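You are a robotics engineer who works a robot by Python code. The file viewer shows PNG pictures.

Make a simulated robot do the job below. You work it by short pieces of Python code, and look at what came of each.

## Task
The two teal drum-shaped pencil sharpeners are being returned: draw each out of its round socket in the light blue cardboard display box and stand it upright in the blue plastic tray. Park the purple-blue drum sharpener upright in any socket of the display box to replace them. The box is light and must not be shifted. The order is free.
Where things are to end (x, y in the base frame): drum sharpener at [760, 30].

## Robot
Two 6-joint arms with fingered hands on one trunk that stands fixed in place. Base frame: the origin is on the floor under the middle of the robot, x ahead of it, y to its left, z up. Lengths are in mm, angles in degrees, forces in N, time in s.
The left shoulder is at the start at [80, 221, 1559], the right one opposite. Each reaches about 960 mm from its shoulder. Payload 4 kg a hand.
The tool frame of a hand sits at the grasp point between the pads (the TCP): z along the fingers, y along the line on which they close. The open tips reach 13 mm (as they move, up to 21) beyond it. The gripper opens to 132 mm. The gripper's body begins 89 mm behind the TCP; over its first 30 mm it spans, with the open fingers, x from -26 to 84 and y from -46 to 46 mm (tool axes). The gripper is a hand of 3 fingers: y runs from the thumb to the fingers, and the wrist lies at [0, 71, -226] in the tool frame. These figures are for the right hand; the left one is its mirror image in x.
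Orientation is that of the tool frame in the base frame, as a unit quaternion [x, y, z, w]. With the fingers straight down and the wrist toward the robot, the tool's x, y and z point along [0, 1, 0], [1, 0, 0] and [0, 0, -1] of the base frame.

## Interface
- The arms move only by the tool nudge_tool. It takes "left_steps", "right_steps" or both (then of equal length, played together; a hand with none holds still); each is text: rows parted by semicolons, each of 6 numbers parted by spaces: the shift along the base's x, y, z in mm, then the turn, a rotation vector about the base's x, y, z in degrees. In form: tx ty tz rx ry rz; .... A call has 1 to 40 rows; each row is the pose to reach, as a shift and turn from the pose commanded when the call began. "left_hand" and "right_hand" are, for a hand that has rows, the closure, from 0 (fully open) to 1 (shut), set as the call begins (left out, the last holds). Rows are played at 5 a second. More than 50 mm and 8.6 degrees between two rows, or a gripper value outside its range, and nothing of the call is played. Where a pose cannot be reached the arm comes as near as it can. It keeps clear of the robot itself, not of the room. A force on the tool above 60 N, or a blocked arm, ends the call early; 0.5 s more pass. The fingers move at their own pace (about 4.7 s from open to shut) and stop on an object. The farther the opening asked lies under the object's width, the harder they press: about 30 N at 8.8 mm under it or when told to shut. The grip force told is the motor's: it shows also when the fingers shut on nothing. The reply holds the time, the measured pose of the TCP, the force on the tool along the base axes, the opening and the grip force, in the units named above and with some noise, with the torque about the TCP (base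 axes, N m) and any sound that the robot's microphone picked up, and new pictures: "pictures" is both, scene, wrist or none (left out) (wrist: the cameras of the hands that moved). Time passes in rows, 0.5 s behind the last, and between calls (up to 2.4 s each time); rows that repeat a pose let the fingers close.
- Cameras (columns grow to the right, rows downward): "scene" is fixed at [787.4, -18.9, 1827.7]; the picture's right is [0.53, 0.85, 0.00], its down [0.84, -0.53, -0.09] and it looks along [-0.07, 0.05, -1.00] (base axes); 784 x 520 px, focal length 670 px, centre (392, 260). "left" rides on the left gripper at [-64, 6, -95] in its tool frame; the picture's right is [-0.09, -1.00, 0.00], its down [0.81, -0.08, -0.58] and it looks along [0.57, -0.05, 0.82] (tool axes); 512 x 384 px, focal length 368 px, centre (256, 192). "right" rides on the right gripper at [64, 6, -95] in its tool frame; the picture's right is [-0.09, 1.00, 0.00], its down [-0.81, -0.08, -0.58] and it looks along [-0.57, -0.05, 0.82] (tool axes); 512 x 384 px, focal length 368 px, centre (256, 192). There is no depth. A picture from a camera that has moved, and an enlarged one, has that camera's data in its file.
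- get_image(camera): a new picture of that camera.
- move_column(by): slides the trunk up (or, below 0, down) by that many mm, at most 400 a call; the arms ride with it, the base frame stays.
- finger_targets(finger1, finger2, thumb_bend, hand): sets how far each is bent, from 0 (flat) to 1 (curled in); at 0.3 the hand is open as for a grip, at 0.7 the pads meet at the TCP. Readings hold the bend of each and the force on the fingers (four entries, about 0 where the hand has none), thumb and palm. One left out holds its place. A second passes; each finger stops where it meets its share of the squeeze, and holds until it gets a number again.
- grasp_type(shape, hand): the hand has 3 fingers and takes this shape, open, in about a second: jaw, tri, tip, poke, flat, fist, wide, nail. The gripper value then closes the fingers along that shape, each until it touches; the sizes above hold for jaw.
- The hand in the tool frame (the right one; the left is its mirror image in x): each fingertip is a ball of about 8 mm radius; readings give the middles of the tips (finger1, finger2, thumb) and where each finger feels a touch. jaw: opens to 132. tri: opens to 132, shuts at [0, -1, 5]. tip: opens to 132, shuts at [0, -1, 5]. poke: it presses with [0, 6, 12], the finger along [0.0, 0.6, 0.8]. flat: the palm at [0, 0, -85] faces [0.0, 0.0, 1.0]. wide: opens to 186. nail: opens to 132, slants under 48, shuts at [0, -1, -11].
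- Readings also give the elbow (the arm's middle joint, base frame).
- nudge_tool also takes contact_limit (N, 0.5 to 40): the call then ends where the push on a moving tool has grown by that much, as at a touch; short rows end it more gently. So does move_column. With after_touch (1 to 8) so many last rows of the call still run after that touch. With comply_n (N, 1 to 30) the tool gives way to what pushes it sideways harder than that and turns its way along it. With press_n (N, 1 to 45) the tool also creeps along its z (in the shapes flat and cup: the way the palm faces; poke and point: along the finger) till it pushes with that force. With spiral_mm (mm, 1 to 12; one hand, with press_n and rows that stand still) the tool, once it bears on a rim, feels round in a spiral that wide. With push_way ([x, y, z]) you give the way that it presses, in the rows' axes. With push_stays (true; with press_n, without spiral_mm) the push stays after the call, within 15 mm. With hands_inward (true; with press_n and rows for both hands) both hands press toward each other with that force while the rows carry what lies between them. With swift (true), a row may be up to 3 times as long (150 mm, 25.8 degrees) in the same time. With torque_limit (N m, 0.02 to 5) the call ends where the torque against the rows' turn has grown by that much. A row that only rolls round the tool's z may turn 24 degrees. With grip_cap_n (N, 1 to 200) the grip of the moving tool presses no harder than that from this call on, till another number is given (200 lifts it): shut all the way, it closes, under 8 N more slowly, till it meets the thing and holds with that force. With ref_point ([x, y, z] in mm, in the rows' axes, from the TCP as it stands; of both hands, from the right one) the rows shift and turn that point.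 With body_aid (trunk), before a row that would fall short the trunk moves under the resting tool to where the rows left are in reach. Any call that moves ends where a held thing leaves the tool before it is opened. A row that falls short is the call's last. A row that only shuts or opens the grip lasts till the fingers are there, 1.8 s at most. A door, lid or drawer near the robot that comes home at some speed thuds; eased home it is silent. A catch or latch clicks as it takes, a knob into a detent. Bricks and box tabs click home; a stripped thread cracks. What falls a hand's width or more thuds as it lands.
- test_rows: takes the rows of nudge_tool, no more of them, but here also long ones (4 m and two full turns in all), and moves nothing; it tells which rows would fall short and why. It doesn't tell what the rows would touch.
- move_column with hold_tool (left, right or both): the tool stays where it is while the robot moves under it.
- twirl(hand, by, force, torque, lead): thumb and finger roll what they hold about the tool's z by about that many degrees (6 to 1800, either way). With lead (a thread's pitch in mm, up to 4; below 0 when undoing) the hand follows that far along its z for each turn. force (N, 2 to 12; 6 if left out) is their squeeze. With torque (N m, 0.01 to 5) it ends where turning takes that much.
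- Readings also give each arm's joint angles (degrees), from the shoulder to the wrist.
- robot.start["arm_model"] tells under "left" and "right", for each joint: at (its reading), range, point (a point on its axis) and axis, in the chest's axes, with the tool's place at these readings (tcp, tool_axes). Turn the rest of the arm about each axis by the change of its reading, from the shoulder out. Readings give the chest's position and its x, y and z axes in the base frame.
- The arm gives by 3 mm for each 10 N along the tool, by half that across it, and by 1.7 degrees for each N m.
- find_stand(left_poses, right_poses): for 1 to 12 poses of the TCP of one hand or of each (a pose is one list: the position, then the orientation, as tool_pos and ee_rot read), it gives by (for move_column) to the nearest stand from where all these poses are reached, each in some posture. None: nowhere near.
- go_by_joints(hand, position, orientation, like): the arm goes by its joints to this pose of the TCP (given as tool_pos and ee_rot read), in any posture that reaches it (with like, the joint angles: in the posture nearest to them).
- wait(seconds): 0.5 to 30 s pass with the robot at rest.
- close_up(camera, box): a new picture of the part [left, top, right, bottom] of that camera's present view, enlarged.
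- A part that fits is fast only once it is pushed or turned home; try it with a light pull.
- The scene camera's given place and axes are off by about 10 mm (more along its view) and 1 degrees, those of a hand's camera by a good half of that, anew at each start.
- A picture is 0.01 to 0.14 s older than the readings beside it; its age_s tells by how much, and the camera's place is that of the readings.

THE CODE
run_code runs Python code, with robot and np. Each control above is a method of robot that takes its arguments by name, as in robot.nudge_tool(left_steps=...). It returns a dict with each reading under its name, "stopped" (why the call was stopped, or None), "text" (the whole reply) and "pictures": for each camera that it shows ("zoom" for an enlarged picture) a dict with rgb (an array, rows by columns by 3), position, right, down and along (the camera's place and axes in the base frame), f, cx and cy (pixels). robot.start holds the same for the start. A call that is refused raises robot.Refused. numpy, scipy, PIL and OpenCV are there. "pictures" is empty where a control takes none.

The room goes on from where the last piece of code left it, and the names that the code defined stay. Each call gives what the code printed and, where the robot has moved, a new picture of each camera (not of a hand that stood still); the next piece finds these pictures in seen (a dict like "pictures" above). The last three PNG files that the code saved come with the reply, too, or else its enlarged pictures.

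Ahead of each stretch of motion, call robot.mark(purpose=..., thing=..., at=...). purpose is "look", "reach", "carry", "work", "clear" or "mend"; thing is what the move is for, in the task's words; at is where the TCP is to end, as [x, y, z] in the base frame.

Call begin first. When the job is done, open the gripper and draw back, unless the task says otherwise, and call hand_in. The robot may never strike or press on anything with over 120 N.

Request:
begin()

```text
The code runs in /workdir/runs/start0.
time_s: 0.0
left_tool_pos: [600.3, 221.2, 941.5]
left_ee_rot: [0.707, 0.707, 0.0, -0.001]
left_force: [0.2, 0.0, -0.4]
left_ft_torque: [0.02, -0.01, 0.0]
left_grip_width: 131.7
left_finger_force: 0.0
left_shape: jaw
left_bend: [0.3, 0.3, 0.3]
left_finger forces: [0.1, 0.0, 0.0, 0.0, 0.1, 0.0]
left_fingertips: [[-12.4, 73.7, 4.9], [11.7, 74.0, 5.2], [0.3, -74.6, 3.8]]
left_joint angles: [0.0, 38.8, 0.0, 37.1, 0.0, -115.8, 0.0]
left_elbow: [347.6, 219.6, 1289.8]
right_tool_pos: [600.7, -220.0, 941.6]
right_ee_rot: [0.707, 0.707, -0.001, -0.001]
right_force: [0.5, 0.5, -0.6]
right_ft_torque: [0.01, 0.01, -0.01]
right_grip_width: 132.0
right_finger_force: 0.1
right_shape: jaw
right_bend: [0.3, 0.3, 0.3]
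right_finger forces: [0.0, 0.1, 0.0, 0.0, 0.1, 0.1]
right_fingertips: [[12.0, 74.5, 4.7], [-12.3, 74.0, 4.1], [-0.2, -75.0, 4.3]]
right_joint angles: [0.0, 38.7, 0.0, 37.3, 0.0, -115.9, 0.0]
right_elbow: [345.0, -219.9, 1289.6]
trunk travel left (down, up): [-811.0, 29.0]
chest position: [6.2, -0.1, 1559.0]
chest axes: [[1.0, 0.0, -0.0036], [0.0, 1.0, 0.0], [0.0036, 0.0, 1.0]]
at 0 s; pictures: scene, right, left
```

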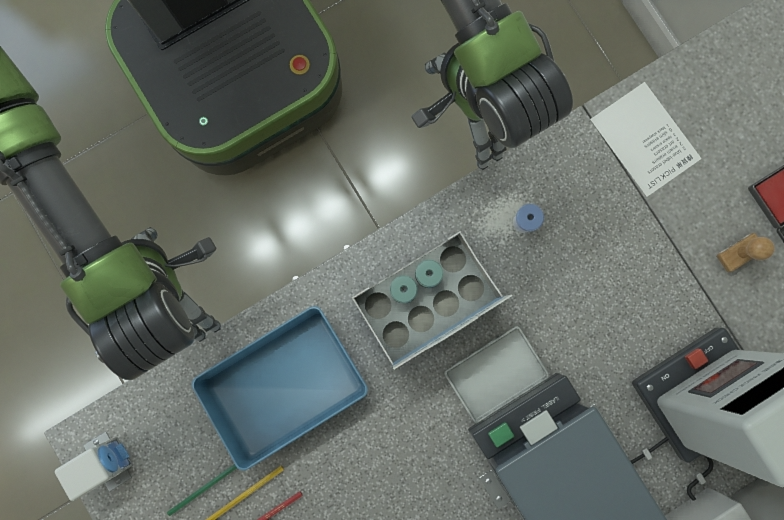

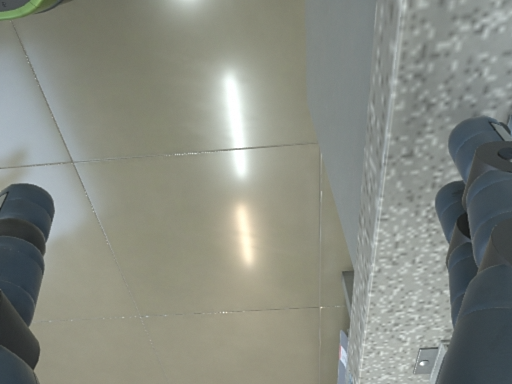

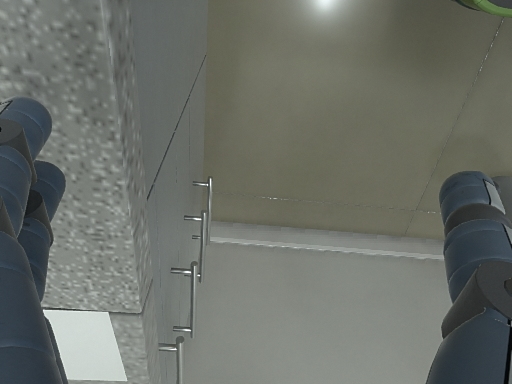

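```python
from PIL import Image
for k,v in robot.start.items():
    if k not in ('pictures','text'): print(k, v)
for k,p in robot.start['pictures'].items():
    print(k,{a:b for a,b in p.items() if a!='rgb'})
z1=robot.close_up(camera='scene',box=[340,190,560,380])
print(z1['text'])
z2=robot.close_up(camera='scene',box=[180,290,400,480])
z3=robot.close_up(camera='scene',box=[480,170,580,260])
for z in (z1,z2,z3):
    p=z['pictures']['zoom']; print(p['rgb'].shape,{a:b for a,b in p.items() if a!='rgb'})
```

```text
stopped None
time_s 0.0
left_tool_pos [600.3, 221.2, 941.5]
left_ee_rot [0.707, 0.707, 0.0, -0.001]
left_force [0.2, 0.0, -0.4]
left_ft_torque [0.02, -0.01, 0.0]
left_grip_width 131.7
left_finger_force 0.0
left_shape jaw
left_bend [0.3, 0.3, 0.3]
left_finger forces [0.1, 0.0, 0.0, 0.0, 0.1, 0.0]
left_fingertips [[-12.4, 73.7, 4.9], [11.7, 74.0, 5.2], [0.3, -74.6, 3.8]]
left_joint angles [0.0, 38.8, 0.0, 37.1, 0.0, -115.8, 0.0]
left_elbow [347.6, 219.6, 1289.8]
right_tool_pos [600.7, -220.0, 941.6]
right_ee_rot [0.707, 0.707, -0.001, -0.001]
right_force [0.5, 0.5, -0.6]
right_ft_torque [0.01, 0.01, -0.01]
right_grip_width 132.0
right_finger_force 0.1
right_shape jaw
right_bend [0.3, 0.3, 0.3]
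right_finger forces [0.0, 0.1, 0.0, 0.0, 0.1, 0.1]
right_fingertips [[12.0, 74.5, 4.7], [-12.3, 74.0, 4.1], [-0.2, -75.0, 4.3]]
right_joint angles [0.0, 38.7, 0.0, 37.3, 0.0, -115.9, 0.0]
right_elbow [345.0, -219.9, 1289.6]
trunk travel left (down, up) [-811.0, 29.0]
chest position [6.2, -0.1, 1559.0]
chest axes [[1.0, 0.0, -0.0036], [0.0, 1.0, 0.0], [0.0036, 0.0, 1.0]]
arm_model {'left': {'at': [0.0, 38.8, 0.0, 37.11, -0.01, -115.78, 0.0], 'range': [[-107.0, 107.0], [-66.0, 124.0], [0.0, 0.0], [2.0, 147.0], [-164.0, 164.0], [-115.0, 115.0], [-172.0, 172.0]], 'point': [[74.0, 220.8, 104.0], [74.4, 220.8, 0.4], [145.2, 220.8, -87.0], [339.9, 220.8, -267.1], [437.1, 220.8, -330.2], [662.9, 220.8, -386.0], [618.2, 220.8, -439.9]], 'axis': [[-0.0036, 0.0, 1.0], [0.0, -1.0, 0.0], [0.0, 0.0, 0.0], [0.0, -1.0, 0.0], [-0.9708, 0.0, 0.2399], [0.0, -1.0, -0.0001], [0.6382, -0.0001, 0.7699]], 'slides': [False, False, False, False, False, False, False], 'tcp': [593.5, 220.9, -612.0], 'tool_axes': [[0.0001, 1.0, 0.0001], [1.0, -0.0001, 0.006], [0.006, 0.0001, -1.0]]}, 'right': {'at': [0.01, 38.74, 0.0, 37.34, -0.01, -115.94, -0.01], 'range': [[-107.0, 107.0], [-66.0, 124.0], [0.0, 0.0], [2.0, 147.0], [-164.0, 164.0], [-115.0, 115.0], [-172.0, 172.0]], 'point': [[74.0, -220.8, 104.0], [74.4, -220.8, 0.4], [145.1, -220.8, -87.1], [339.6, -220.8, -267.4], [436.9, -220.9, -330.2], [662.9, -220.9, -385.4], [618.2, -220.9, -439.2]], 'axis': [[0.0036, 0.0, -1.0], [-0.0001, -1.0, 0.0], [0.0, 0.0, 0.0], [-0.0001, -1.0, 0.0], [0.9715, -0.0001, -0.2371], [-0.0001, -1.0, 0.0002], [-0.6382, -0.0001, -0.7699]], 'slides': [False, False, False, False, False, False, False], 'tcp': [593.5, -220.9, -611.4], 'tool_axes': [[0.0, 1.0, -0.0001], [1.0, 0.0, 0.006], [0.006, -0.0001, -1.0]]}}
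scene {'position': array([ 787.4,  -18.9, 1827.7]), 'right': array([0.5322, 0.8466, 0.    ]), 'down': array([ 0.8435, -0.5302, -0.0859]), 'along': array([-0.0727,  0.0457, -0.9963]), 'f': 670.3, 'cx': 392.0, 'cy': 260.0, 'age_s': 0.073}
right {'position': array([ 606.2, -156.6, 1037.4]), 'right': array([ 9.956e-01, -9.380e-02, -3.000e-04]), 'down': array([-0.0764, -0.8143,  0.5753]), 'along': array([-0.0542, -0.5728, -0.818 ]), 'f': 368.4, 'cx': 256.0, 'cy': 192.0, 'age_s': 0.039}
left {'position': array([ 606.3,  156.9, 1036.8]), 'right': array([-0.9956, -0.0932,  0.0011]), 'down': array([-0.0757,  0.8145,  0.5752]), 'along': array([-0.0546,  0.5725, -0.8181]), 'f': 368.4, 'cx': 256.0, 'cy': 192.0, 'age_s': 0.029}
2.74 times; it has an f, cx and cy of its own
(520, 784, 3) {'position': array([ 787.4,  -18.9, 1827.7]), 'right': array([0.5322, 0.8466, 0.    ]), 'down': array([ 0.8435, -0.5302, -0.0859]), 'along': array([-0.0727,  0.0457, -0.9963]), 'f': 1834.5, 'cx': 233.3, 'cy': 191.6, 'age_s': 0.073}
(520, 784, 3) {'position': array([ 787.4,  -18.9, 1827.7]), 'right': array([0.5322, 0.8466, 0.    ]), 'down': array([ 0.8435, -0.5302, -0.0859]), 'along': array([-0.0727,  0.0457, -0.9963]), 'f': 1834.5, 'cx': 671.2, 'cy': -82.1, 'age_s': 0.073}
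(520, 784, 3) {'position': array([ 787.4,  -18.9, 1827.7]), 'right': array([0.5322, 0.8466, 0.    ]), 'down': array([ 0.8435, -0.5302, -0.0859]), 'along': array([-0.0727,  0.0457, -0.9963]), 'f': 3872.9, 'cx': -405.3, 'cy': 520.0, 'age_s': 0.073}
at 0 s; pictures: 002_zoom.png, 003_zoom.png, 004_zoom.png
```

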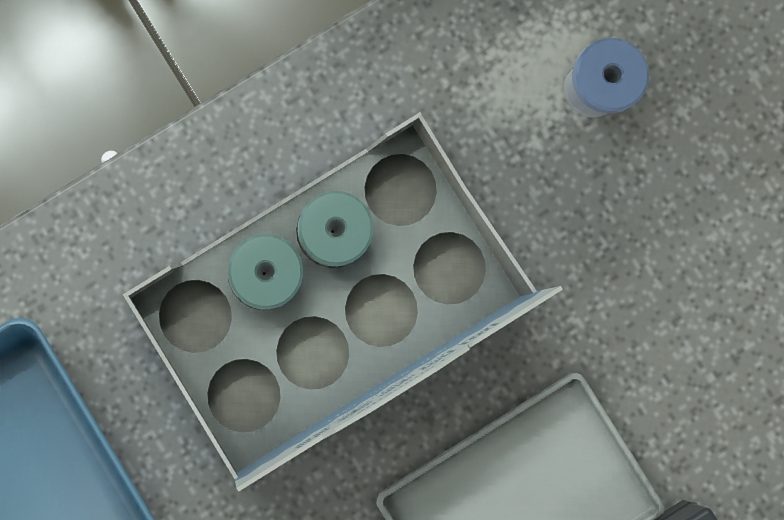

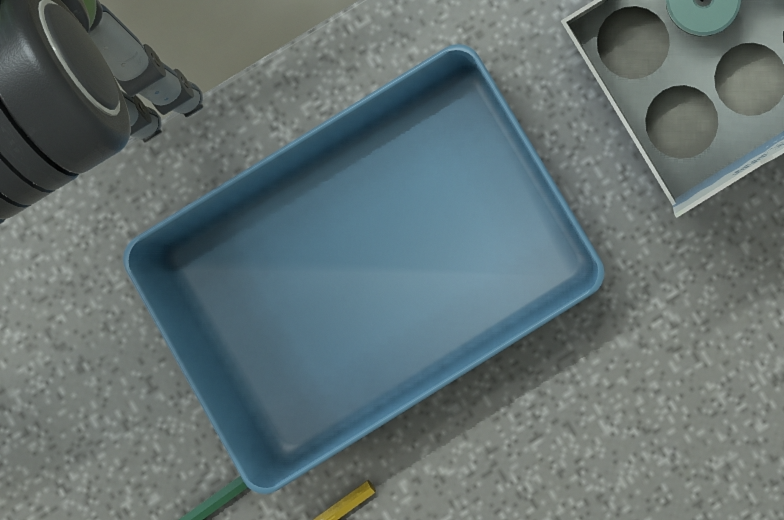

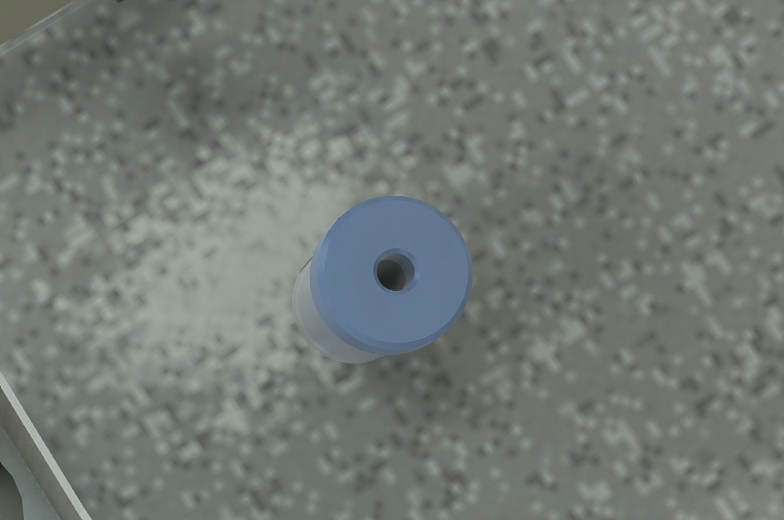

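```python
import cv2
from scipy.spatial.transform import Rotation as Rot
def ray(p,u,v):
    d=np.array(p['along'])+np.array(p['right'])*(u-p['cx'])/p['f']+np.array(p['down'])*(v-p['cy'])/p['f']
    return np.array(p['position'],float), d/np.linalg.norm(d)
def atz(p,u,v,z):
    o,d=ray(p,u,v); return o+d*(z-o[2])/d[2]
def proj(p,X):
    X=np.array(X,float)-p['position']
    z=X@p['along']
    return np.stack([p['cx']+p['f']*(X@p['right'])/z,p['cy']+p['f']*(X@p['down'])/z],-1)
def tri(rays):
    A=np.zeros((3,3));b=np.zeros(3)
    for o,d in rays:
        M=np.eye(3)-np.outer(d,d);A+=M;b+=M@o
    X=np.linalg.solve(A,b)
    return X,[np.linalg.norm(np.cross(X-o,d)) for o,d in rays]
S0=robot.start['pictures']['scene'];L0=robot.start['pictures']['left'];R0=robot.start['pictures']['right']
print(tri([ray(S0,591,118),ray(L0,109,312)]))
print(tri([ray(S0,642,83),ray(L0,127,380)]))
a=robot.close_up(camera='scene',box=[560,60,720,210])['pictures']['zoom']
b=robot.close_up(camera='left',box=[30,270,190,384])['pictures']['zoom']
c=robot.close_up(camera='scene',box=[30,400,160,520])['pictures']['zoom']
```

```text
(array([692.747194  , 384.18967534, 870.33264211]), [np.float64(3.8519640064048075), np.float64(3.851964006405008)])
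(array([689.17547103, 475.22535343, 871.56770058]), [np.float64(3.297917809085024), np.float64(3.297917809084709)])
at 0 s; pictures: 005_zoom.png, 006_zoom.png, 007_zoom.png
```

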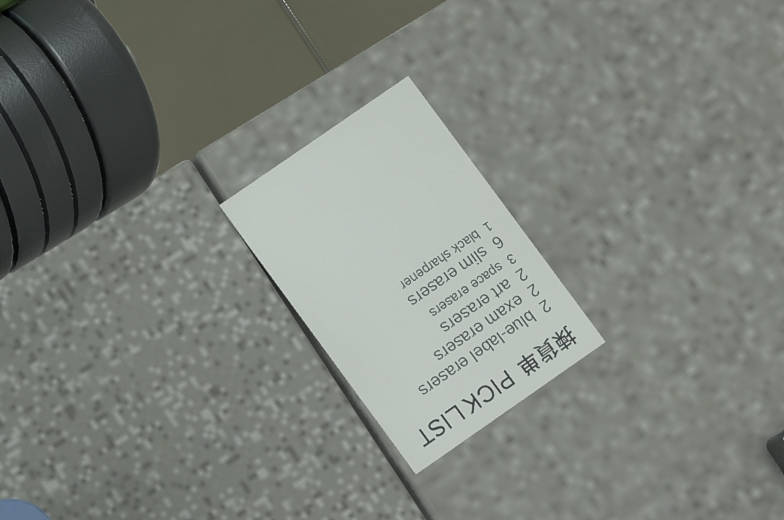

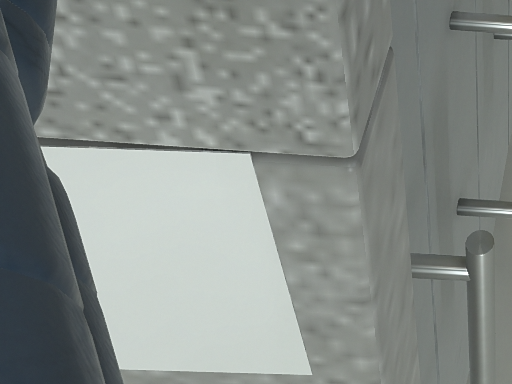

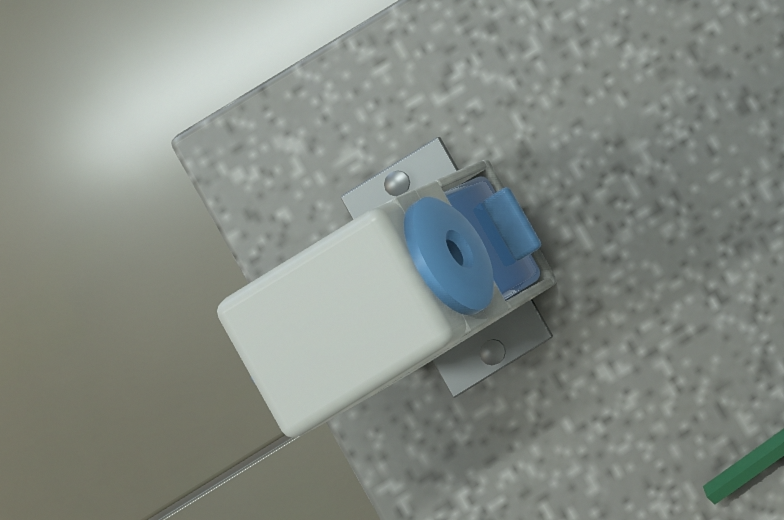

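```python
d=robot.close_up(camera='right',box=[390,320,475,384])['pictures']['zoom']
print(tri([ray(a,220,205),ray(b,251,153)]))
print(tri([ray(a,408,76),ray(b,311,374)]))
print(tri([ray(c,397,183),ray(R0,424,362)]))
Z1=z1['pictures']['zoom'];Z2=z2['pictures']['zoom'];Z3=z3['pictures']['zoom']
np.set_printoptions(precision=1,suppress=True)
for z in (870,890,920):
    print('z',z)
    for n,uv in dict(tealR=(265,271),tealL=(335,228),purple=(611,74),s1=(195,316),s4=(400,189),s5=(244,395),s6=(312,353),s7=(381,310),s8=(449,268),c1=(124,295),c2=(419,113),c3=(535,292),c4=(237,482),h1=(560,288),h2=(239,490)).items():
        print(n,atz(Z1,*uv,z))
    for n,uv in dict(t1=(463,38),t2=(610,280),t3=(255,500),t4=(118,252)).items():
        print(n,atz(Z2,*uv,z))
e=robot.close_up(camera='scene',box=[345,235,475,322])['pictures']['zoom']
f=robot.close_up(camera='scene',box=[385,283,515,370])['pictures']['zoom']
```

```text
(array([693.21930716, 382.60922104, 870.9324201 ]), [np.float64(4.473808155011635), np.float64(4.473808155011783)])
(array([689.86495212, 480.16801864, 869.83391203]), [np.float64(3.1207824747858717), np.float64(3.1207824747861217)])
(array([ 715.87434611, -461.47556491,  868.73716215]), [np.float64(2.417030437682822), np.float64(2.4170304376827723)])
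z 870
tealR [761.5  16.9 870. ]
tealL [762.   59.9 870. ]
purple [770.8 226.6 870. ]
s1 [762.  -26.5 870. ]
s4 [762.9  99.7 870. ]
s5 [810.2 -26.7 870. ]
s6 [810.6  14.8 870. ]
s7 [810.9  57.2 870. ]
s8 [811.3  99.1 870. ]
c1 [733. -52. 870.]
c2 [734.4 129.8 870. ]
c3 [845.8 130.3 870. ]
c4 [846.1 -53.5 870. ]
h1 [850.9 142.4 870. ]
h2 [850.1 -54.8 870. ]
t1 [ 713.  -100.2  870. ]
t2 [ 859.3 -101.3  870. ]
t3 [ 856.8 -313.3  870. ]
t4 [ 712.1 -308.6  870. ]
z 890
tealR [762.1  16.2 890. ]
tealL [762.5  58.3 890. ]
purple [771.1 221.5 890. ]
s1 [762.5 -26.3 890. ]
s4 [763.4  97.2 890. ]
s5 [809.7 -26.5 890. ]
s6 [810.1  14.1 890. ]
s7 [810.4  55.6 890. ]
s8 [810.8  96.6 890. ]
c1 [734.1 -51.3 890. ]
c2 [735.5 126.7 890. ]
c3 [844.5 127.2 890. ]
c4 [844.9 -52.8 890. ]
h1 [849.6 139.1 890. ]
h2 [848.8 -54.1 890. ]
t1 [714.5 -98.5 890. ]
t2 [857.8 -99.6 890. ]
t3 [ 855.4 -307.1  890. ]
t4 [ 713.7 -302.6  890. ]
z 920
tealR [762.9  15.  920. ]
tealL [763.3  55.8 920. ]
purple [771.6 213.8 920. ]
s1 [763.3 -26.1 920. ]
s4 [764.1  93.5 920. ]
s5 [809.  -26.3 920. ]
s6 [809.4  13.1 920. ]
s7 [809.7  53.3 920. ]
s8 [810.1  92.9 920. ]
c1 [735.8 -50.3 920. ]
c2 [737.1 122.  920. ]
c3 [842.7 122.5 920. ]
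c4 [843.  -51.7 920. ]
h1 [847.6 134.  920. ]
h2 [846.8 -53.  920. ]
t1 [716.8 -96.  920. ]
t2 [855.5 -97.  920. ]
t3 [ 853.2 -297.9  920. ]
t4 [ 716.  -293.5  920. ]
at 0 s; pictures: 008_zoom.png, 009_zoom.png, 010_zoom.png
```

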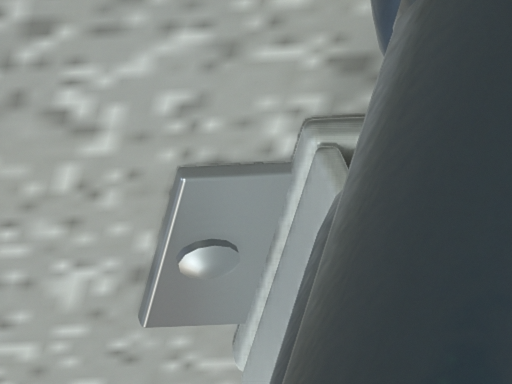

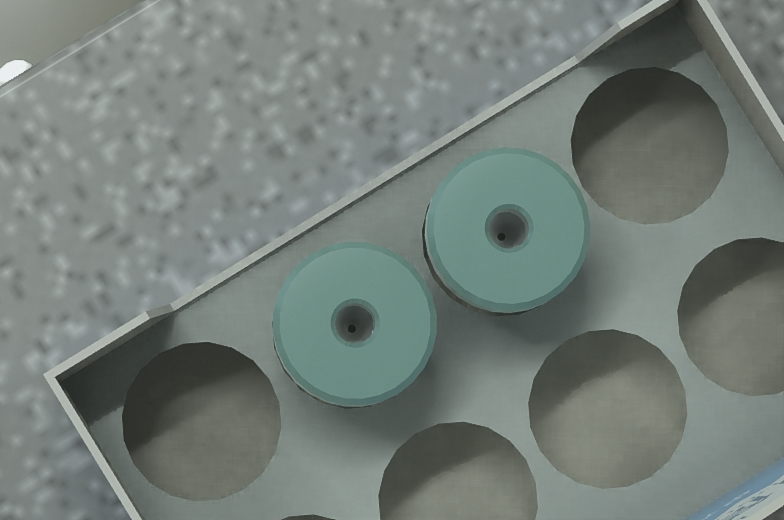

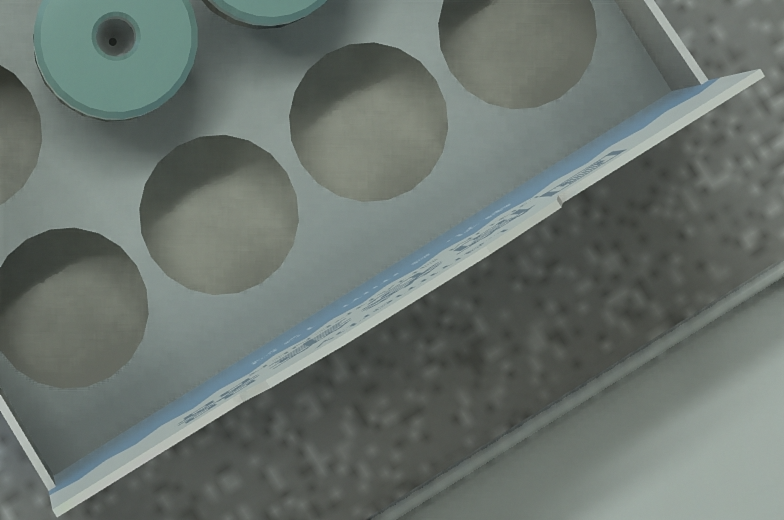

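```python
from scipy.optimize import least_squares
AM=robot.start['arm_model']
CH=np.array(robot.start['chest position']);CA=np.array(robot.start['chest axes']).T
def fk(h,q,dz=0,pts=False):
    m=AM[h];R=np.eye(3);t=np.zeros(3);P=[]
    for i in range(7):
        ax=np.array(m['axis'][i]);p=np.array(m['point'][i])
        P.append(CA@(R@p+t)+CH+[0,0,dz])
        if np.linalg.norm(ax)<.5: continue
        Ri=Rot.from_rotvec(ax/np.linalg.norm(ax)*np.radians(q[i]-m['at'][i])).as_matrix()
        t=R@(p-Ri@p)+t;R=R@Ri
    X=CA@(R@np.array(m['tcp'])+t)+CH+[0,0,dz]
    Rt=CA@R@np.array(m['tool_axes']).T
    return (X,Rt,np.array(P)) if pts else (X,Rt)
Rdown=np.array([[0,1,0],[1,0,0],[0,0,-1.]]).T
def Ryaw(y): return Rot.from_euler('z',y,degrees=True).as_matrix()@Rdown
idx=[0,1,3,4,5,6]
def ik(h,X,R,q0,dz=0):
    def f(x):
        q=np.zeros(7);q[idx]=x
        x_,r_=fk(h,q,dz)
        return np.r_[x_-X,300*Rot.from_matrix(r_@R.T).as_rotvec()]
    s=least_squares(f,np.array(q0)[idx]);q=np.zeros(7);q[idx]=s.x
    return q,np.linalg.norm(s.fun)
for sgn in (1,-1):
    q=np.array(AM['right']['at'])
    print('right, sign',sgn)
    for s in np.linspace(0,1,13):
        X=np.array([600,-220,941])*(1-s)+s*np.array([760,50,990])
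        q,er=ik('right',X,Ryaw(sgn*180*s),q,-250*s)
        print(round(s,2),q,round(er,1))
for yw in (0,90,-90,150,-150,170,-170,180):
    qq=list(Rot.from_matrix(Ryaw(yw)).as_quat())
    r=robot.find_stand(right_poses=[[760,56,910]+qq,[760,15,910]+qq,[760,15,990]+qq])
    print(yw,r['text'])
```

```text
right, sign 1
0.0 [  -0.1   40.5    0.    33.3    0.1 -113.8    0.1] 0.0
0.08 [  -4.    41.6    0.    35.7   -7.9 -116.6  -12. ] 0.0
0.17 [  -7.6   42.4    0.    38.5  -16.1 -117.8  -25.1] 0.0
0.25 [ -11.    43.1    0.    41.5  -23.9 -117.3  -38.8] 0.0
0.33 [ -14.    43.6    0.    44.8  -30.7 -115.2  -52.6] 0.0
0.42 [ -16.7   44.     0.    48.2  -36.  -111.6  -66. ] 0.0
0.5 [ -19.    44.5    0.    51.5  -39.4 -106.7  -79.1] 0.0
0.58 [ -20.9   45.2    0.    54.4  -40.7 -101.1  -91.7] 0.0
0.67 [ -22.3   46.1    0.    56.8  -39.7  -95.  -104.2] 0.0
0.75 [ -23.3   47.5    0.    58.3  -36.7  -88.9 -116.7] 0.0
0.83 [ -23.8   49.6    0.    58.7  -31.5  -83.1 -129.4] 0.0
0.92 [ -24.    52.4    0.    57.5  -24.5  -77.9 -142.7] 0.0
1.0 [ -24.    56.2    0.    54.3  -15.8  -73.6 -156.6] 0.0
right, sign -1
0.0 [  -0.1   40.5    0.    33.3    0.1 -113.8    0.1] 0.0
0.08 [  -0.5   41.1    0.    36.7   11.  -116.3   16.9] 0.0
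0.17 [  -1.    40.8    0.    41.5   21.7 -116.3   34.7] 0.0
0.25 [  -1.7   40.     0.    47.2   30.7 -113.7   52.6] 0.0
0.33 [  -2.8   39.     0.    53.    37.1 -108.8   69.8] 0.0
0.42 [  -4.3   38.3    0.    58.6   40.2 -102.1   86.2] 0.0
0.5 [ -6.2  37.9   0.   63.4  39.9 -94.7 102. ] 0.0
0.58 [ -8.6  38.1   0.   67.2  36.1 -87.3 117.8] 0.0
0.67 [-11.5  39.2   0.   69.4  29.2 -80.9 134. ] 0.0
0.75 [-14.6  41.4   0.   69.8  19.6 -76.1 150.9] 0.0
0.83 [-17.9  44.8   0.   67.8   8.1 -73.4 168.3] 0.0
0.92 [-21.1  49.6   0.   62.9  -4.1 -72.7 185.9] 0.0
1.0 [-24.   56.2   0.   54.3 -15.8 -73.6 203.4] 0.0
0 by: None
90 by: None
-90 by: None
150 by: None
-150 by: -400.0
170 by: -400.0
-170 by: -400.0
180 by: -400.0
at 0 s; pictures: scene
```

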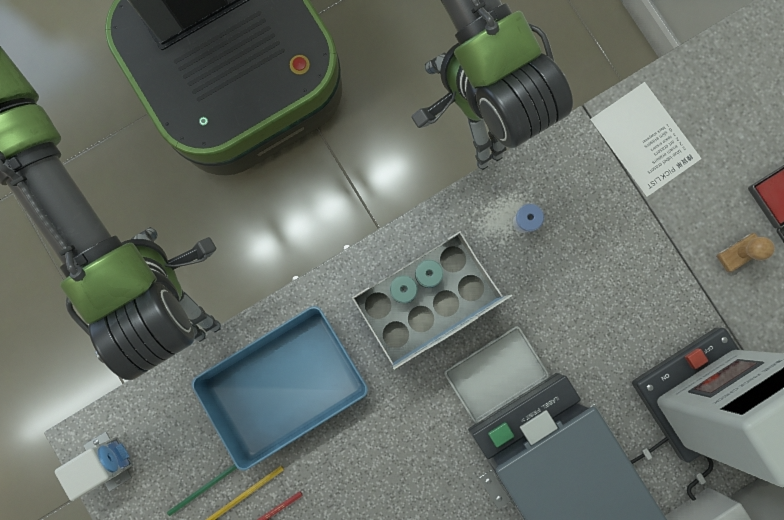

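```python
qR=np.array([-24,56,0,54,-16,-74,-157.])
for dz in (-200,-250,-300,-350,-400):
    print('dz',dz)
    for X,yw in (([760,70,910],180),([760,56,910],180),([760,15,910],180),([760,56,1000],180),([780,-160,905],165),([780,-230,905],160)):
        print(X,yw,*ik('right',np.array(X),Ryaw(yw),qR,dz))
q=np.array(AM['left']['at'])
for s in np.linspace(0,1,13):
    X=np.array([600,220,941])*(1-s)+s*np.array([771,214,990])
    q,er=ik('left',X,Ryaw(-160*s),q,-300*s)
    print(round(s,2),q,round(er,1))
qL=q
print(ik('left',np.array([760,30,910]),Ryaw(-180),qL,-300))
for X in ([760,56,910],[760,15,910],[760,15,990],[760,70,910]):
  for yw in (170,180,190):
    qq=list(Rot.from_matrix(Ryaw(yw)).as_quat())
    print(X,yw,robot.find_stand(right_poses=[X+qq])['text'])
```

```text
dz -200
[760, 70, 910] 180 [ -25.5   56.6    0.    31.5  -20.4  -52.8 -147.3] 1.139922964587074e-09
[760, 56, 910] 180 [ -24.5   54.2    0.    36.3  -19.   -54.7 -149.5] 1.474966323556916e-11
[760, 15, 910] 180 [ -21.2   49.2    0.    45.9  -15.9  -58.1 -154.9] 5.142315906589999e-13
[760, 56, 1000] 180 [ -24.5   54.9    0.    50.1  -16.6  -68.4 -154.5] 1.401861159241278e-12
[780, -160, 905] 165 [  -7.2   45.     0.    52.9  -16.1  -61.1 -154.7] 2.349927560133931e-10
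[780, -230, 905] 160 [  -1.4   44.4    0.    54.2  -15.5  -61.4 -155.8] 2.0953168701507903e-13
dz -250
[760, 70, 910] 180 [ -25.5   55.5    0.    42.   -18.3  -61.7 -151. ] 5.138446014988696e-13
[760, 56, 910] 180 [ -24.5   53.8    0.    45.4  -17.4  -62.9 -152.7] 6.771519131875841e-10
[760, 15, 910] 180 [ -21.2   49.8    0.    53.1  -14.8  -65.6 -157.3] 5.931677941835674e-11
[760, 56, 1000] 180 [ -24.5   57.3    0.    53.8  -16.1  -74.3 -156.3] 1.1928187310697947e-10
[780, -160, 905] 165 [  -7.2   46.1    0.    59.4  -15.1  -68.3 -157. ] 9.824874099369733e-12
[780, -230, 905] 160 [  -1.4   45.5    0.    60.5  -14.6  -68.6 -157.9] 1.5312056132832794e-09
dz -300
[760, 70, 910] 180 [ -25.5   56.7    0.    48.1  -17.3  -68.6 -153.4] 1.2303333357331432e-12
[760, 56, 910] 180 [ -24.5   55.3    0.    51.   -16.5  -69.6 -154.9] 1.8367666302990197e-12
[760, 15, 910] 180 [ -21.2   51.7    0.    57.9  -14.1  -72.1 -159. ] 8.671847622521813e-13
[760, 56, 1000] 180 [ -24.5   60.6    0.    55.7  -15.7  -79.3 -157.8] 1.7473005894665918e-12
[780, -160, 905] 165 [  -7.2   48.2    0.    63.8  -14.6  -74.7 -158.8] 3.4289418430383227e-12
[780, -230, 905] 160 [  -1.4   47.7    0.    64.9  -14.   -75.  -159.6] 2.2999948883790976e-10
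dz -350
[760, 70, 910] 180 [ -25.5   59.2    0.    51.6  -16.7  -74.3 -155.3] 1.6546601940408522e-12
[760, 56, 910] 180 [ -24.5   57.9    0.    54.3  -16.   -75.4 -156.7] 1.2078175756019579e-12
[760, 15, 910] 180 [ -21.2   54.6    0.    60.8  -13.7  -77.8 -160.5] 1.2376665675347317e-12
[760, 56, 1000] 180 [ -24.5   64.8    0.    56.   -15.5  -83.6 -159. ] 1.0136723157839353e-12
[780, -160, 905] 165 [  -7.2   51.2    0.    66.7  -14.2  -80.4 -160.3] 1.4433651253268298e-12
[780, -230, 905] 160 [  -1.4   50.7    0.    67.7  -13.7  -80.7 -161.1] 1.2239923063147955e-10
dz -400
[760, 70, 910] 180 [ -25.5   62.6    0.    53.3  -16.4  -79.2 -156.7] 1.4318781074527598e-11
[760, 56, 910] 180 [ -24.5   61.4    0.    55.9  -15.7  -80.3 -158.1] 1.9416289764140415e-11
[760, 15, 910] 180 [ -21.2   58.3    0.    62.2  -13.5  -82.7 -161.7] 7.412628990076083e-11
[760, 56, 1000] 180 [ -24.5   69.7    0.    54.6  -15.5  -87.  -160. ] 6.490801704151202e-13
[780, -160, 905] 165 [  -7.2   55.     0.    68.1  -14.1  -85.5 -161.5] 5.4555481462148904e-12
[780, -230, 905] 160 [  -1.4   54.6    0.    69.1  -13.6  -85.8 -162.3] 2.9330858701761707e-10
0.0 [  -0.1   40.5    0.    33.3    0.1 -113.8    0.1] 0.0
0.08 [  -1.7   41.1    0.    37.2   -8.4 -117.5  -12.9] 0.0
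0.17 [  -3.1   41.5    0.    41.6  -17.2 -119.5  -27.1] 0.0
0.25 [  -4.4   41.7    0.    46.2  -25.5 -119.6  -42. ] 0.0
0.33 [  -5.5   41.7    0.    51.   -32.6 -117.9  -56.9] 0.0
0.42 [  -6.3   41.8    0.    55.7  -37.9 -114.5  -71.3] 0.0
0.5 [  -6.8   42.     0.    60.2  -40.9 -110.1  -85.1] 0.0
0.58 [  -6.9   42.4    0.    64.3  -41.6 -105.   -98.3] 0.0
0.67 [  -6.7   43.2    0.    67.8  -40.   -99.9 -111.1] 0.0
0.75 [  -6.2   44.5    0.    70.5  -36.2  -95.1 -123.7] 0.0
0.83 [  -5.3   46.3    0.    72.2  -30.4  -91.  -136.2] 0.0
0.92 [  -4.2   48.8    0.    72.7  -23.1  -88.  -148.7] 0.0
1.0 [  -2.8   52.     0.    71.6  -14.5  -86.  -161.1] 0.0
(array([ -17.4,   48.8,    0. ,   63.6,  -11.5,  -74. , -163.3]), np.float64(5.693903302483342e-13))
[760, 56, 910] 170 by: -400.0
[760, 56, 910] 180 by: -400.0
[760, 56, 910] 190 by: -400.0
[760, 15, 910] 170 by: -400.0
[760, 15, 910] 180 by: -400.0
[760, 15, 910] 190 by: -400.0
[760, 15, 990] 170 by: -300.0
[760, 15, 990] 180 by: -300.0
[760, 15, 990] 190 by: -300.0
[760, 70, 910] 170 by: -400.0
[760, 70, 910] 180 by: -400.0
[760, 70, 910] 190 by: -400.0
at 0 s; pictures: scene
```

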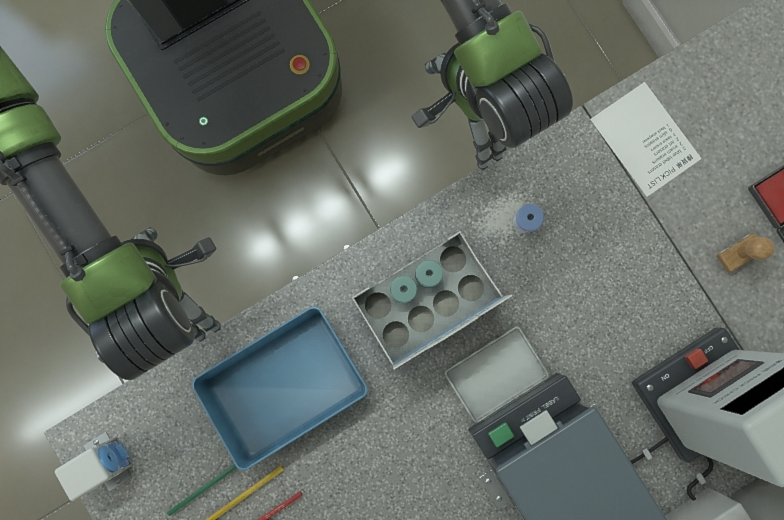

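```python
def rows(A): return '; '.join(' '.join(f'{v:.2f}' for v in r) for r in A)
def prof(n,ramp=3):
    v=np.minimum(np.minimum(np.arange(1,n+1),np.arange(n,0,-1))/ramp,1.0)
    return np.cumsum(v)/v.sum()
def sm(x): x=np.clip(x,0,1); return x*x*(3-2*x)
s=prof(23)
pR0=np.array([600.5,-220.5,941.5]);pL0=np.array([600.5,220.8,941.5])
gR=np.array([742,-70,1010.]);gL=np.array([755,255,1005.])
def path(p0,g,yaw):
    A=[]
    for t in s:
        d=g-p0
        A.append([d[0]*(0.25*t+0.75*sm((t-.35)/.65)),d[1]*sm((t-.05)/.95),d[2]*sm((t-.15)/.6),0,0,yaw*t])
    return np.array(A)
AR=path(pR0,gR,175);AL=path(pL0,gL,-155)
for h,p0,A in (('right',pR0,AR),('left',pL0,AL)):
    q=np.array(AM[h]['at'])
    for r in A:
        q,er=ik(h,p0+r[:3],Ryaw(r[5]),q); print(p0+r[:3],round(r[5]),q,round(er,1))
    print('lowered',ik(h,p0+r[:3],Ryaw(r[5]),q,-250))
print(robot.test_rows(right_steps=rows(AR),left_steps=rows(AL))['text'])
# the same, followed by the grasp poses as they would be with the trunk 250 lower
ex=[np.r_[np.array(X)+[0,0,250]-pR0,0,0,yw] for X,yw in (([742,-70,1010],175),([762,70,990],179.9),([762,70,910],179.9),([762,70,990],179.9),([785,-160,990],165),([785,-160,905],165))]
exl=[np.r_[gL+[0,0,250]-pL0,0,0,-155]]*len(ex)
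print(robot.test_rows(right_steps=rows(np.r_[AR,ex]),left_steps=rows(np.r_[AL,exl]))['text'])
```

```text
[ 601.1 -220.5  941.5] 3 [  -0.4   40.8    0.    32.8   -1.7 -113.6   -2.5] 0.0
[ 602.2 -220.5  941.5] 8 [  -1.    41.     0.    32.4   -5.1 -113.1   -7.6] 0.0
[ 603.9 -219.5  941.5] 17 [  -2.1   40.9    0.    32.6  -10.1 -112.3  -15.1] 0.0
[ 605.6 -216.5  941.5] 25 [  -3.3   40.4    0.    33.6  -14.8 -111.3  -22.4] 0.0
[ 607.2 -211.6  942.4] 33 [  -4.7   39.4    0.    35.6  -19.2 -110.3  -29.6] 0.0
[ 608.9 -205.1  945.5] 42 [  -6.2   37.9    0.    38.8  -23.3 -109.5  -36.8] 0.0
[ 610.6 -197.3  950.4] 50 [  -7.7   36.3    0.    42.6  -27.2 -108.6  -44.2] 0.0
[ 612.3 -188.3  956.8] 58 [  -9.3   34.6    0.    46.7  -30.6 -107.4  -51.5] 0.0
[ 614.7 -178.4  964.1] 67 [ -10.8   33.1    0.    50.4  -33.6 -105.8  -58.7] 0.0
[ 619.9 -167.8  972.1] 75 [ -12.3   32.4    0.    53.1  -36.  -103.5  -65.7] 0.0
[ 627.8 -156.8  980.2] 83 [ -13.6   32.2    0.    54.7  -37.8 -100.4  -72.3] 0.0
[ 637.7 -145.5  988.1] 92 [-14.7  32.5   0.   55.6 -39.1 -96.9 -78.7] 0.0
[ 649.3 -134.3  995.4] 100 [-15.7  33.1   0.   55.7 -39.8 -92.8 -84.9] 0.0
[ 661.9 -123.2 1001.6] 108 [-16.4  34.1   0.   55.2 -40.  -88.2 -91. ] 0.0
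[ 675.1 -112.6 1006.4] 117 [-16.9  35.1   0.   54.1 -39.6 -83.2 -97. ] 0.0
[ 688.4 -102.7 1009.3] 125 [ -17.3   36.4    0.    52.5  -38.8  -77.8 -103.1] 0.0
[ 701.3  -93.6 1010. ] 133 [ -17.3   37.6    0.    50.4  -37.4  -72.1 -109.2] 0.0
[ 713.3  -85.7 1010. ] 142 [ -17.2   38.8    0.    48.3  -35.4  -66.3 -115.9] 0.0
[ 723.8  -79.2 1010. ] 150 [ -16.9   39.9    0.    46.4  -32.5  -60.8 -123.4] 0.0
[ 732.5  -74.2 1010. ] 158 [ -16.4   40.6    0.    45.1  -28.6  -55.8 -132. ] 0.0
[ 738.7  -71.1 1010. ] 167 [ -15.7   40.9    0.    44.5  -23.5  -51.6 -141.8] 0.0
[ 741.3  -70.1 1010. ] 172 [ -15.2   40.9    0.    44.6  -19.3  -49.5 -149.2] 0.0
[ 742.  -70. 1010.] 175 [ -14.9   40.7    0.    44.9  -16.9  -48.6 -153.1] 0.0
lowered (array([ -14.9,   47.6,    0. ,   74.8,  -12.7,  -84.3, -163.2]), np.float64(6.074826507190985e-13))
[601.1 220.8 941.5] -2 [  -0.3   40.8    0.    32.8   -1.5 -113.6   -2.3] 0.0
[602.3 220.8 941.5] -7 [  -0.9   41.1    0.    32.2   -4.5 -113.1   -6.8] 0.0
[604.2 221.  941.5] -15 [  -1.7   41.2    0.    32.    -9.  -112.3  -13.5] 0.0
[606.  221.7 941.5] -22 [  -2.5   40.9    0.    32.6  -13.4 -111.3  -20.2] 0.0
[607.9 222.8 942.3] -30 [  -3.2   40.1    0.    34.3  -17.7 -110.4  -27.1] 0.0
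[609.7 224.3 945.2] -37 [  -3.8   38.7    0.    37.3  -21.9 -109.7  -34.3] 0.0
[611.5 226.1 949.8] -44 [  -4.3   37.     0.    41.1  -25.9 -109.   -41.6] 0.0
[613.4 228.1 955.7] -52 [  -4.8   35.2    0.    45.3  -29.6 -107.9  -49.2] 0.0
[616.  230.4 962.5] -59 [  -5.1   33.6    0.    49.3  -32.8 -106.3  -56.7] 0.0
[621.7 232.8 969.9] -66 [  -5.3   32.7    0.    52.1  -35.4 -103.9  -63.9] 0.0
[630.3 235.3 977.4] -74 [  -5.4   32.4    0.    53.9  -37.5 -100.7  -70.9] 0.0
[641.2 237.8 984.7] -81 [ -5.3  32.5   0.   54.9 -38.9 -97.  -77.5] 0.0
[653.8 240.4 991.5] -89 [ -5.1  33.1   0.   55.2 -39.8 -92.8 -83.9] 0.0
[667.5 242.9 997.2] -96 [ -4.7  33.9   0.   54.8 -40.  -88.2 -90. ] 0.0
[ 682.   245.3 1001.7] -103 [ -4.3  34.9   0.   53.8 -39.7 -83.2 -96.1] 0.0
[ 696.5  247.6 1004.4] -111 [  -3.8   36.     0.    52.2  -39.   -77.9 -102. ] 0.0
[ 710.6  249.6 1005. ] -118 [  -3.2   37.3    0.    50.1  -37.8  -72.3 -107.9] 0.0
[ 723.6  251.4 1005. ] -125 [  -2.6   38.6    0.    47.9  -36.   -66.7 -114.2] 0.0
[ 735.2  252.9 1005. ] -133 [  -1.9   39.7    0.    45.9  -33.6  -61.4 -121. ] 0.0
[ 744.6  254.  1005. ] -140 [  -1.1   40.5    0.    44.5  -30.3  -56.5 -128.6] 0.0
[ 751.4  254.8 1005. ] -148 [  -0.4   40.8    0.    43.8  -26.   -52.4 -137.2] 0.0
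[ 754.2  255.  1005. ] -153 [   0.2   40.8    0.    43.9  -22.6  -50.2 -143.6] 0.0
[ 755.  255. 1005.] -155 [   0.4   40.6    0.    44.2  -20.6  -49.4 -146.9] 0.0
lowered (array([   0.4,   47. ,    0. ,   75. ,  -15.6,  -84.9, -159.3]), np.float64(4.779181548055455e-13))
every row is in reach
left fingertips at the last pose, as now bent (base frame): [[681.0, 235.0, 1002.0], [691.0, 213.0, 1002.0], [821.0, 287.0, 1003.0]]
right fingertips at the last pose, as now bent (base frame): [[665.0, -76.0, 1007.0], [667.0, -52.0, 1007.0], [815.0, -77.0, 1008.0]]
every row is in reach
left fingertips at the last pose, as now bent (base frame): [[681.0, 235.0, 1252.0], [691.0, 213.0, 1252.0], [821.0, 287.0, 1253.0]]
right fingertips at the last pose, as now bent (base frame): [[708.0, -153.0, 1152.0], [715.0, -130.0, 1152.0], [855.0, -180.0, 1153.0]]
at 0 s; pictures: scene
```

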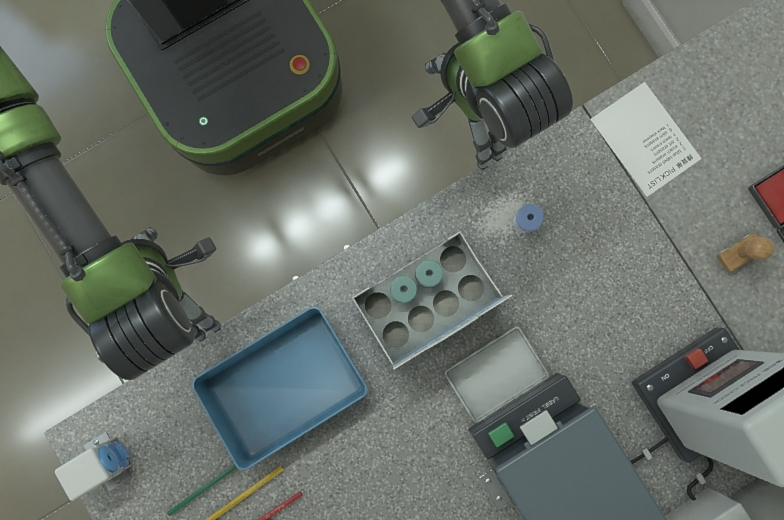

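```python
robot.mark(purpose='reach',thing='teal drum sharpeners (right hand) and purple-blue drum sharpener (left hand)',at=list(gR))
r=robot.nudge_tool(right_steps=rows(AR),left_steps=rows(AL),right_hand=0.52,left_hand=0.52)
print(r['text'])
```

```text
time_s: 5.9
left_tool_pos: [753.1, 254.9, 1007.5]
left_ee_rot: [0.844, -0.537, 0.0, 0.001]
left_force: [-0.1, -0.7, -0.5]
left_ft_torque: [0.04, -0.02, -0.04]
left_grip_width: 62.8
left_finger_force: 0.1
left_shape: jaw
left_bend: [0.51, 0.51, 0.51]
left_finger forces: [0.1, 0.0, 0.0, 0.0, 0.0, 0.0]
left_fingertips: [[-11.8, 39.5, 5.2], [12.1, 38.5, 5.2], [-0.3, -39.6, 4.4]]
left_joint angles: [0.3, 39.0, 0.0, 48.2, -20.1, -51.6, -147.7]
left_elbow: [346.7, 221.6, 1288.7]
right_tool_pos: [738.3, -71.8, 1013.0]
right_ee_rot: [-0.676, 0.737, 0.001, -0.001]
right_force: [-0.4, 1.5, 0.8]
right_ft_torque: [0.01, -0.02, -0.03]
right_grip_width: 63.0
right_finger_force: 0.1
right_shape: jaw
right_bend: [0.51, 0.51, 0.51]
right_finger forces: [0.0, 0.1, 0.0, 0.1, 0.0, 0.0]
right_fingertips: [[11.9, 38.7, 5.2], [-11.4, 38.8, 4.7], [0.0, -42.1, 3.9]]
right_joint angles: [-14.9, 38.8, 0.0, 49.3, -16.4, -50.9, -154.0]
right_elbow: [337.6, -152.9, 1289.1]
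left joints allow a turn about the tool's z of: [10.0, -40.0]
right joints allow a turn about the tool's z of: [40.0, -10.0]
trunk travel left (down, up): [-811.0, 29.0]
chest position: [6.2, 0.8, 1557.6]
chest axes: [[1.0, 0.0, -0.0036], [0.0, 1.0, -0.0004], [0.0036, 0.0004, 1.0]]
at 6 s; pictures: scene, right, left
```

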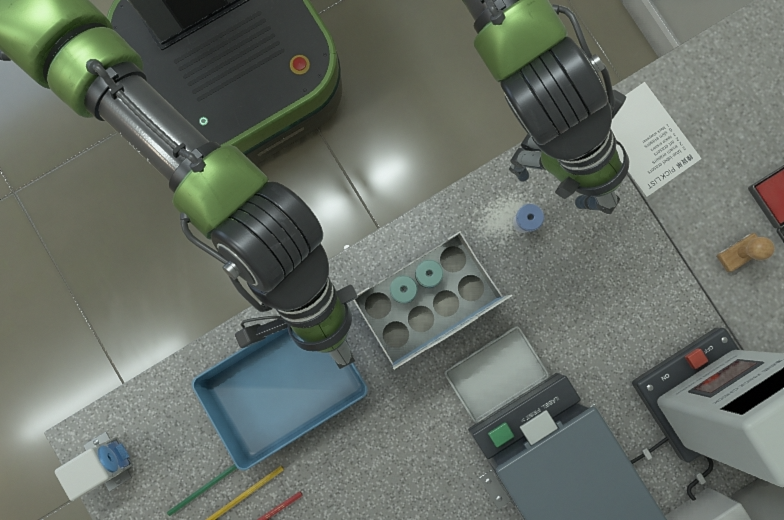

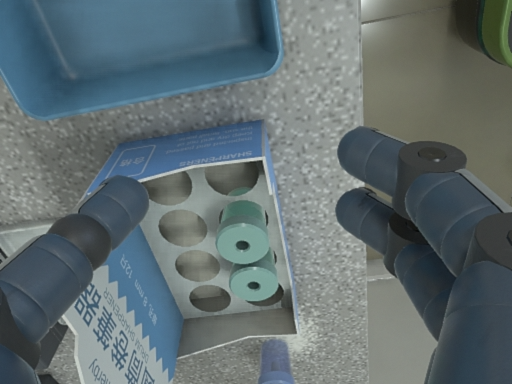

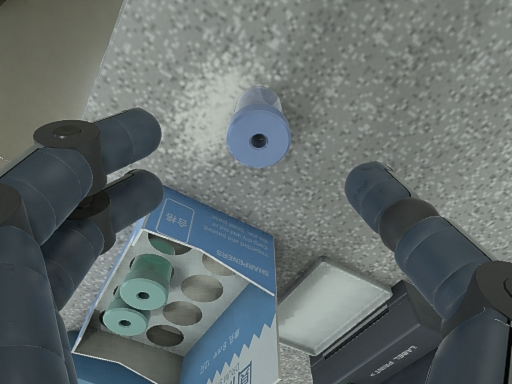

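```python
R1=seen['right'];L1=seen['left'];S1=seen['scene'];r1=r
zr=robot.close_up(camera='right',box=[130,150,370,330]);print(zr['text'])
ZR1=zr['pictures']['zoom']
ZL1=robot.close_up(camera='left',box=[60,200,300,380])['pictures']['zoom']
ZL2=robot.close_up(camera='left',box=[196,78,324,174])['pictures']['zoom']
for n,(ur,ul,us) in dict(tealR=((242,244),(124,322),(265,271)),tealL=((254,285),(143,295),(335,228))).items():
    print(n,tri([ray(R1,*ur),ray(L1,*ul)]),tri([ray(R1,*ur),ray(L1,*ul),ray(Z1,*us)]))
print(tri([ray(L1,258,141),ray(Z1,611,74)]))
for p in (R1,ZR1,L1,ZL1,ZL2): print(p['position'],p['along']*1000)
for n,p in (('a',ZR1),('b',ZL1),('c',ZL2)):
    Image.fromarray(p['rgb']).resize((1024,768),Image.LANCZOS).save(n+'.png')
```

```text
2.13 times; it has an f, cx and cy of its own
tealR (array([763.5,  34.8, 920.9]), [np.float64(4.6342987294032065), np.float64(4.634298729403279)]) (array([763.2,  24.2, 920.9]), [np.float64(9.20177465719471), np.float64(7.477184502034199), np.float64(9.21970670341017)])
tealL (array([763.7,  76. , 922.1]), [np.float64(3.6736987972782407), np.float64(3.673698797278471)]) (array([763.6,  64.9, 921.6]), [np.float64(8.653018626396651), np.float64(7.3611885911089745), np.float64(9.213342887278085)])
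(array([772.9, 219.7, 899.5]), [np.float64(1.766230131116009), np.float64(1.7662301311157458)])
[ 727.9 -134.3 1106.6] [ 101.7  567.  -817.4]
[ 727.9 -134.3 1106.6] [ 101.7  567.  -817.4]
[ 721.3  309.9 1102.1] [ 289.  -497.1 -818.1]
[ 721.3  309.9 1102.1] [ 289.  -497.1 -818.1]
[ 721.3  309.9 1102.1] [ 289.  -497.1 -818.1]
at 6 s; pictures: a.png, b.png, c.png
```

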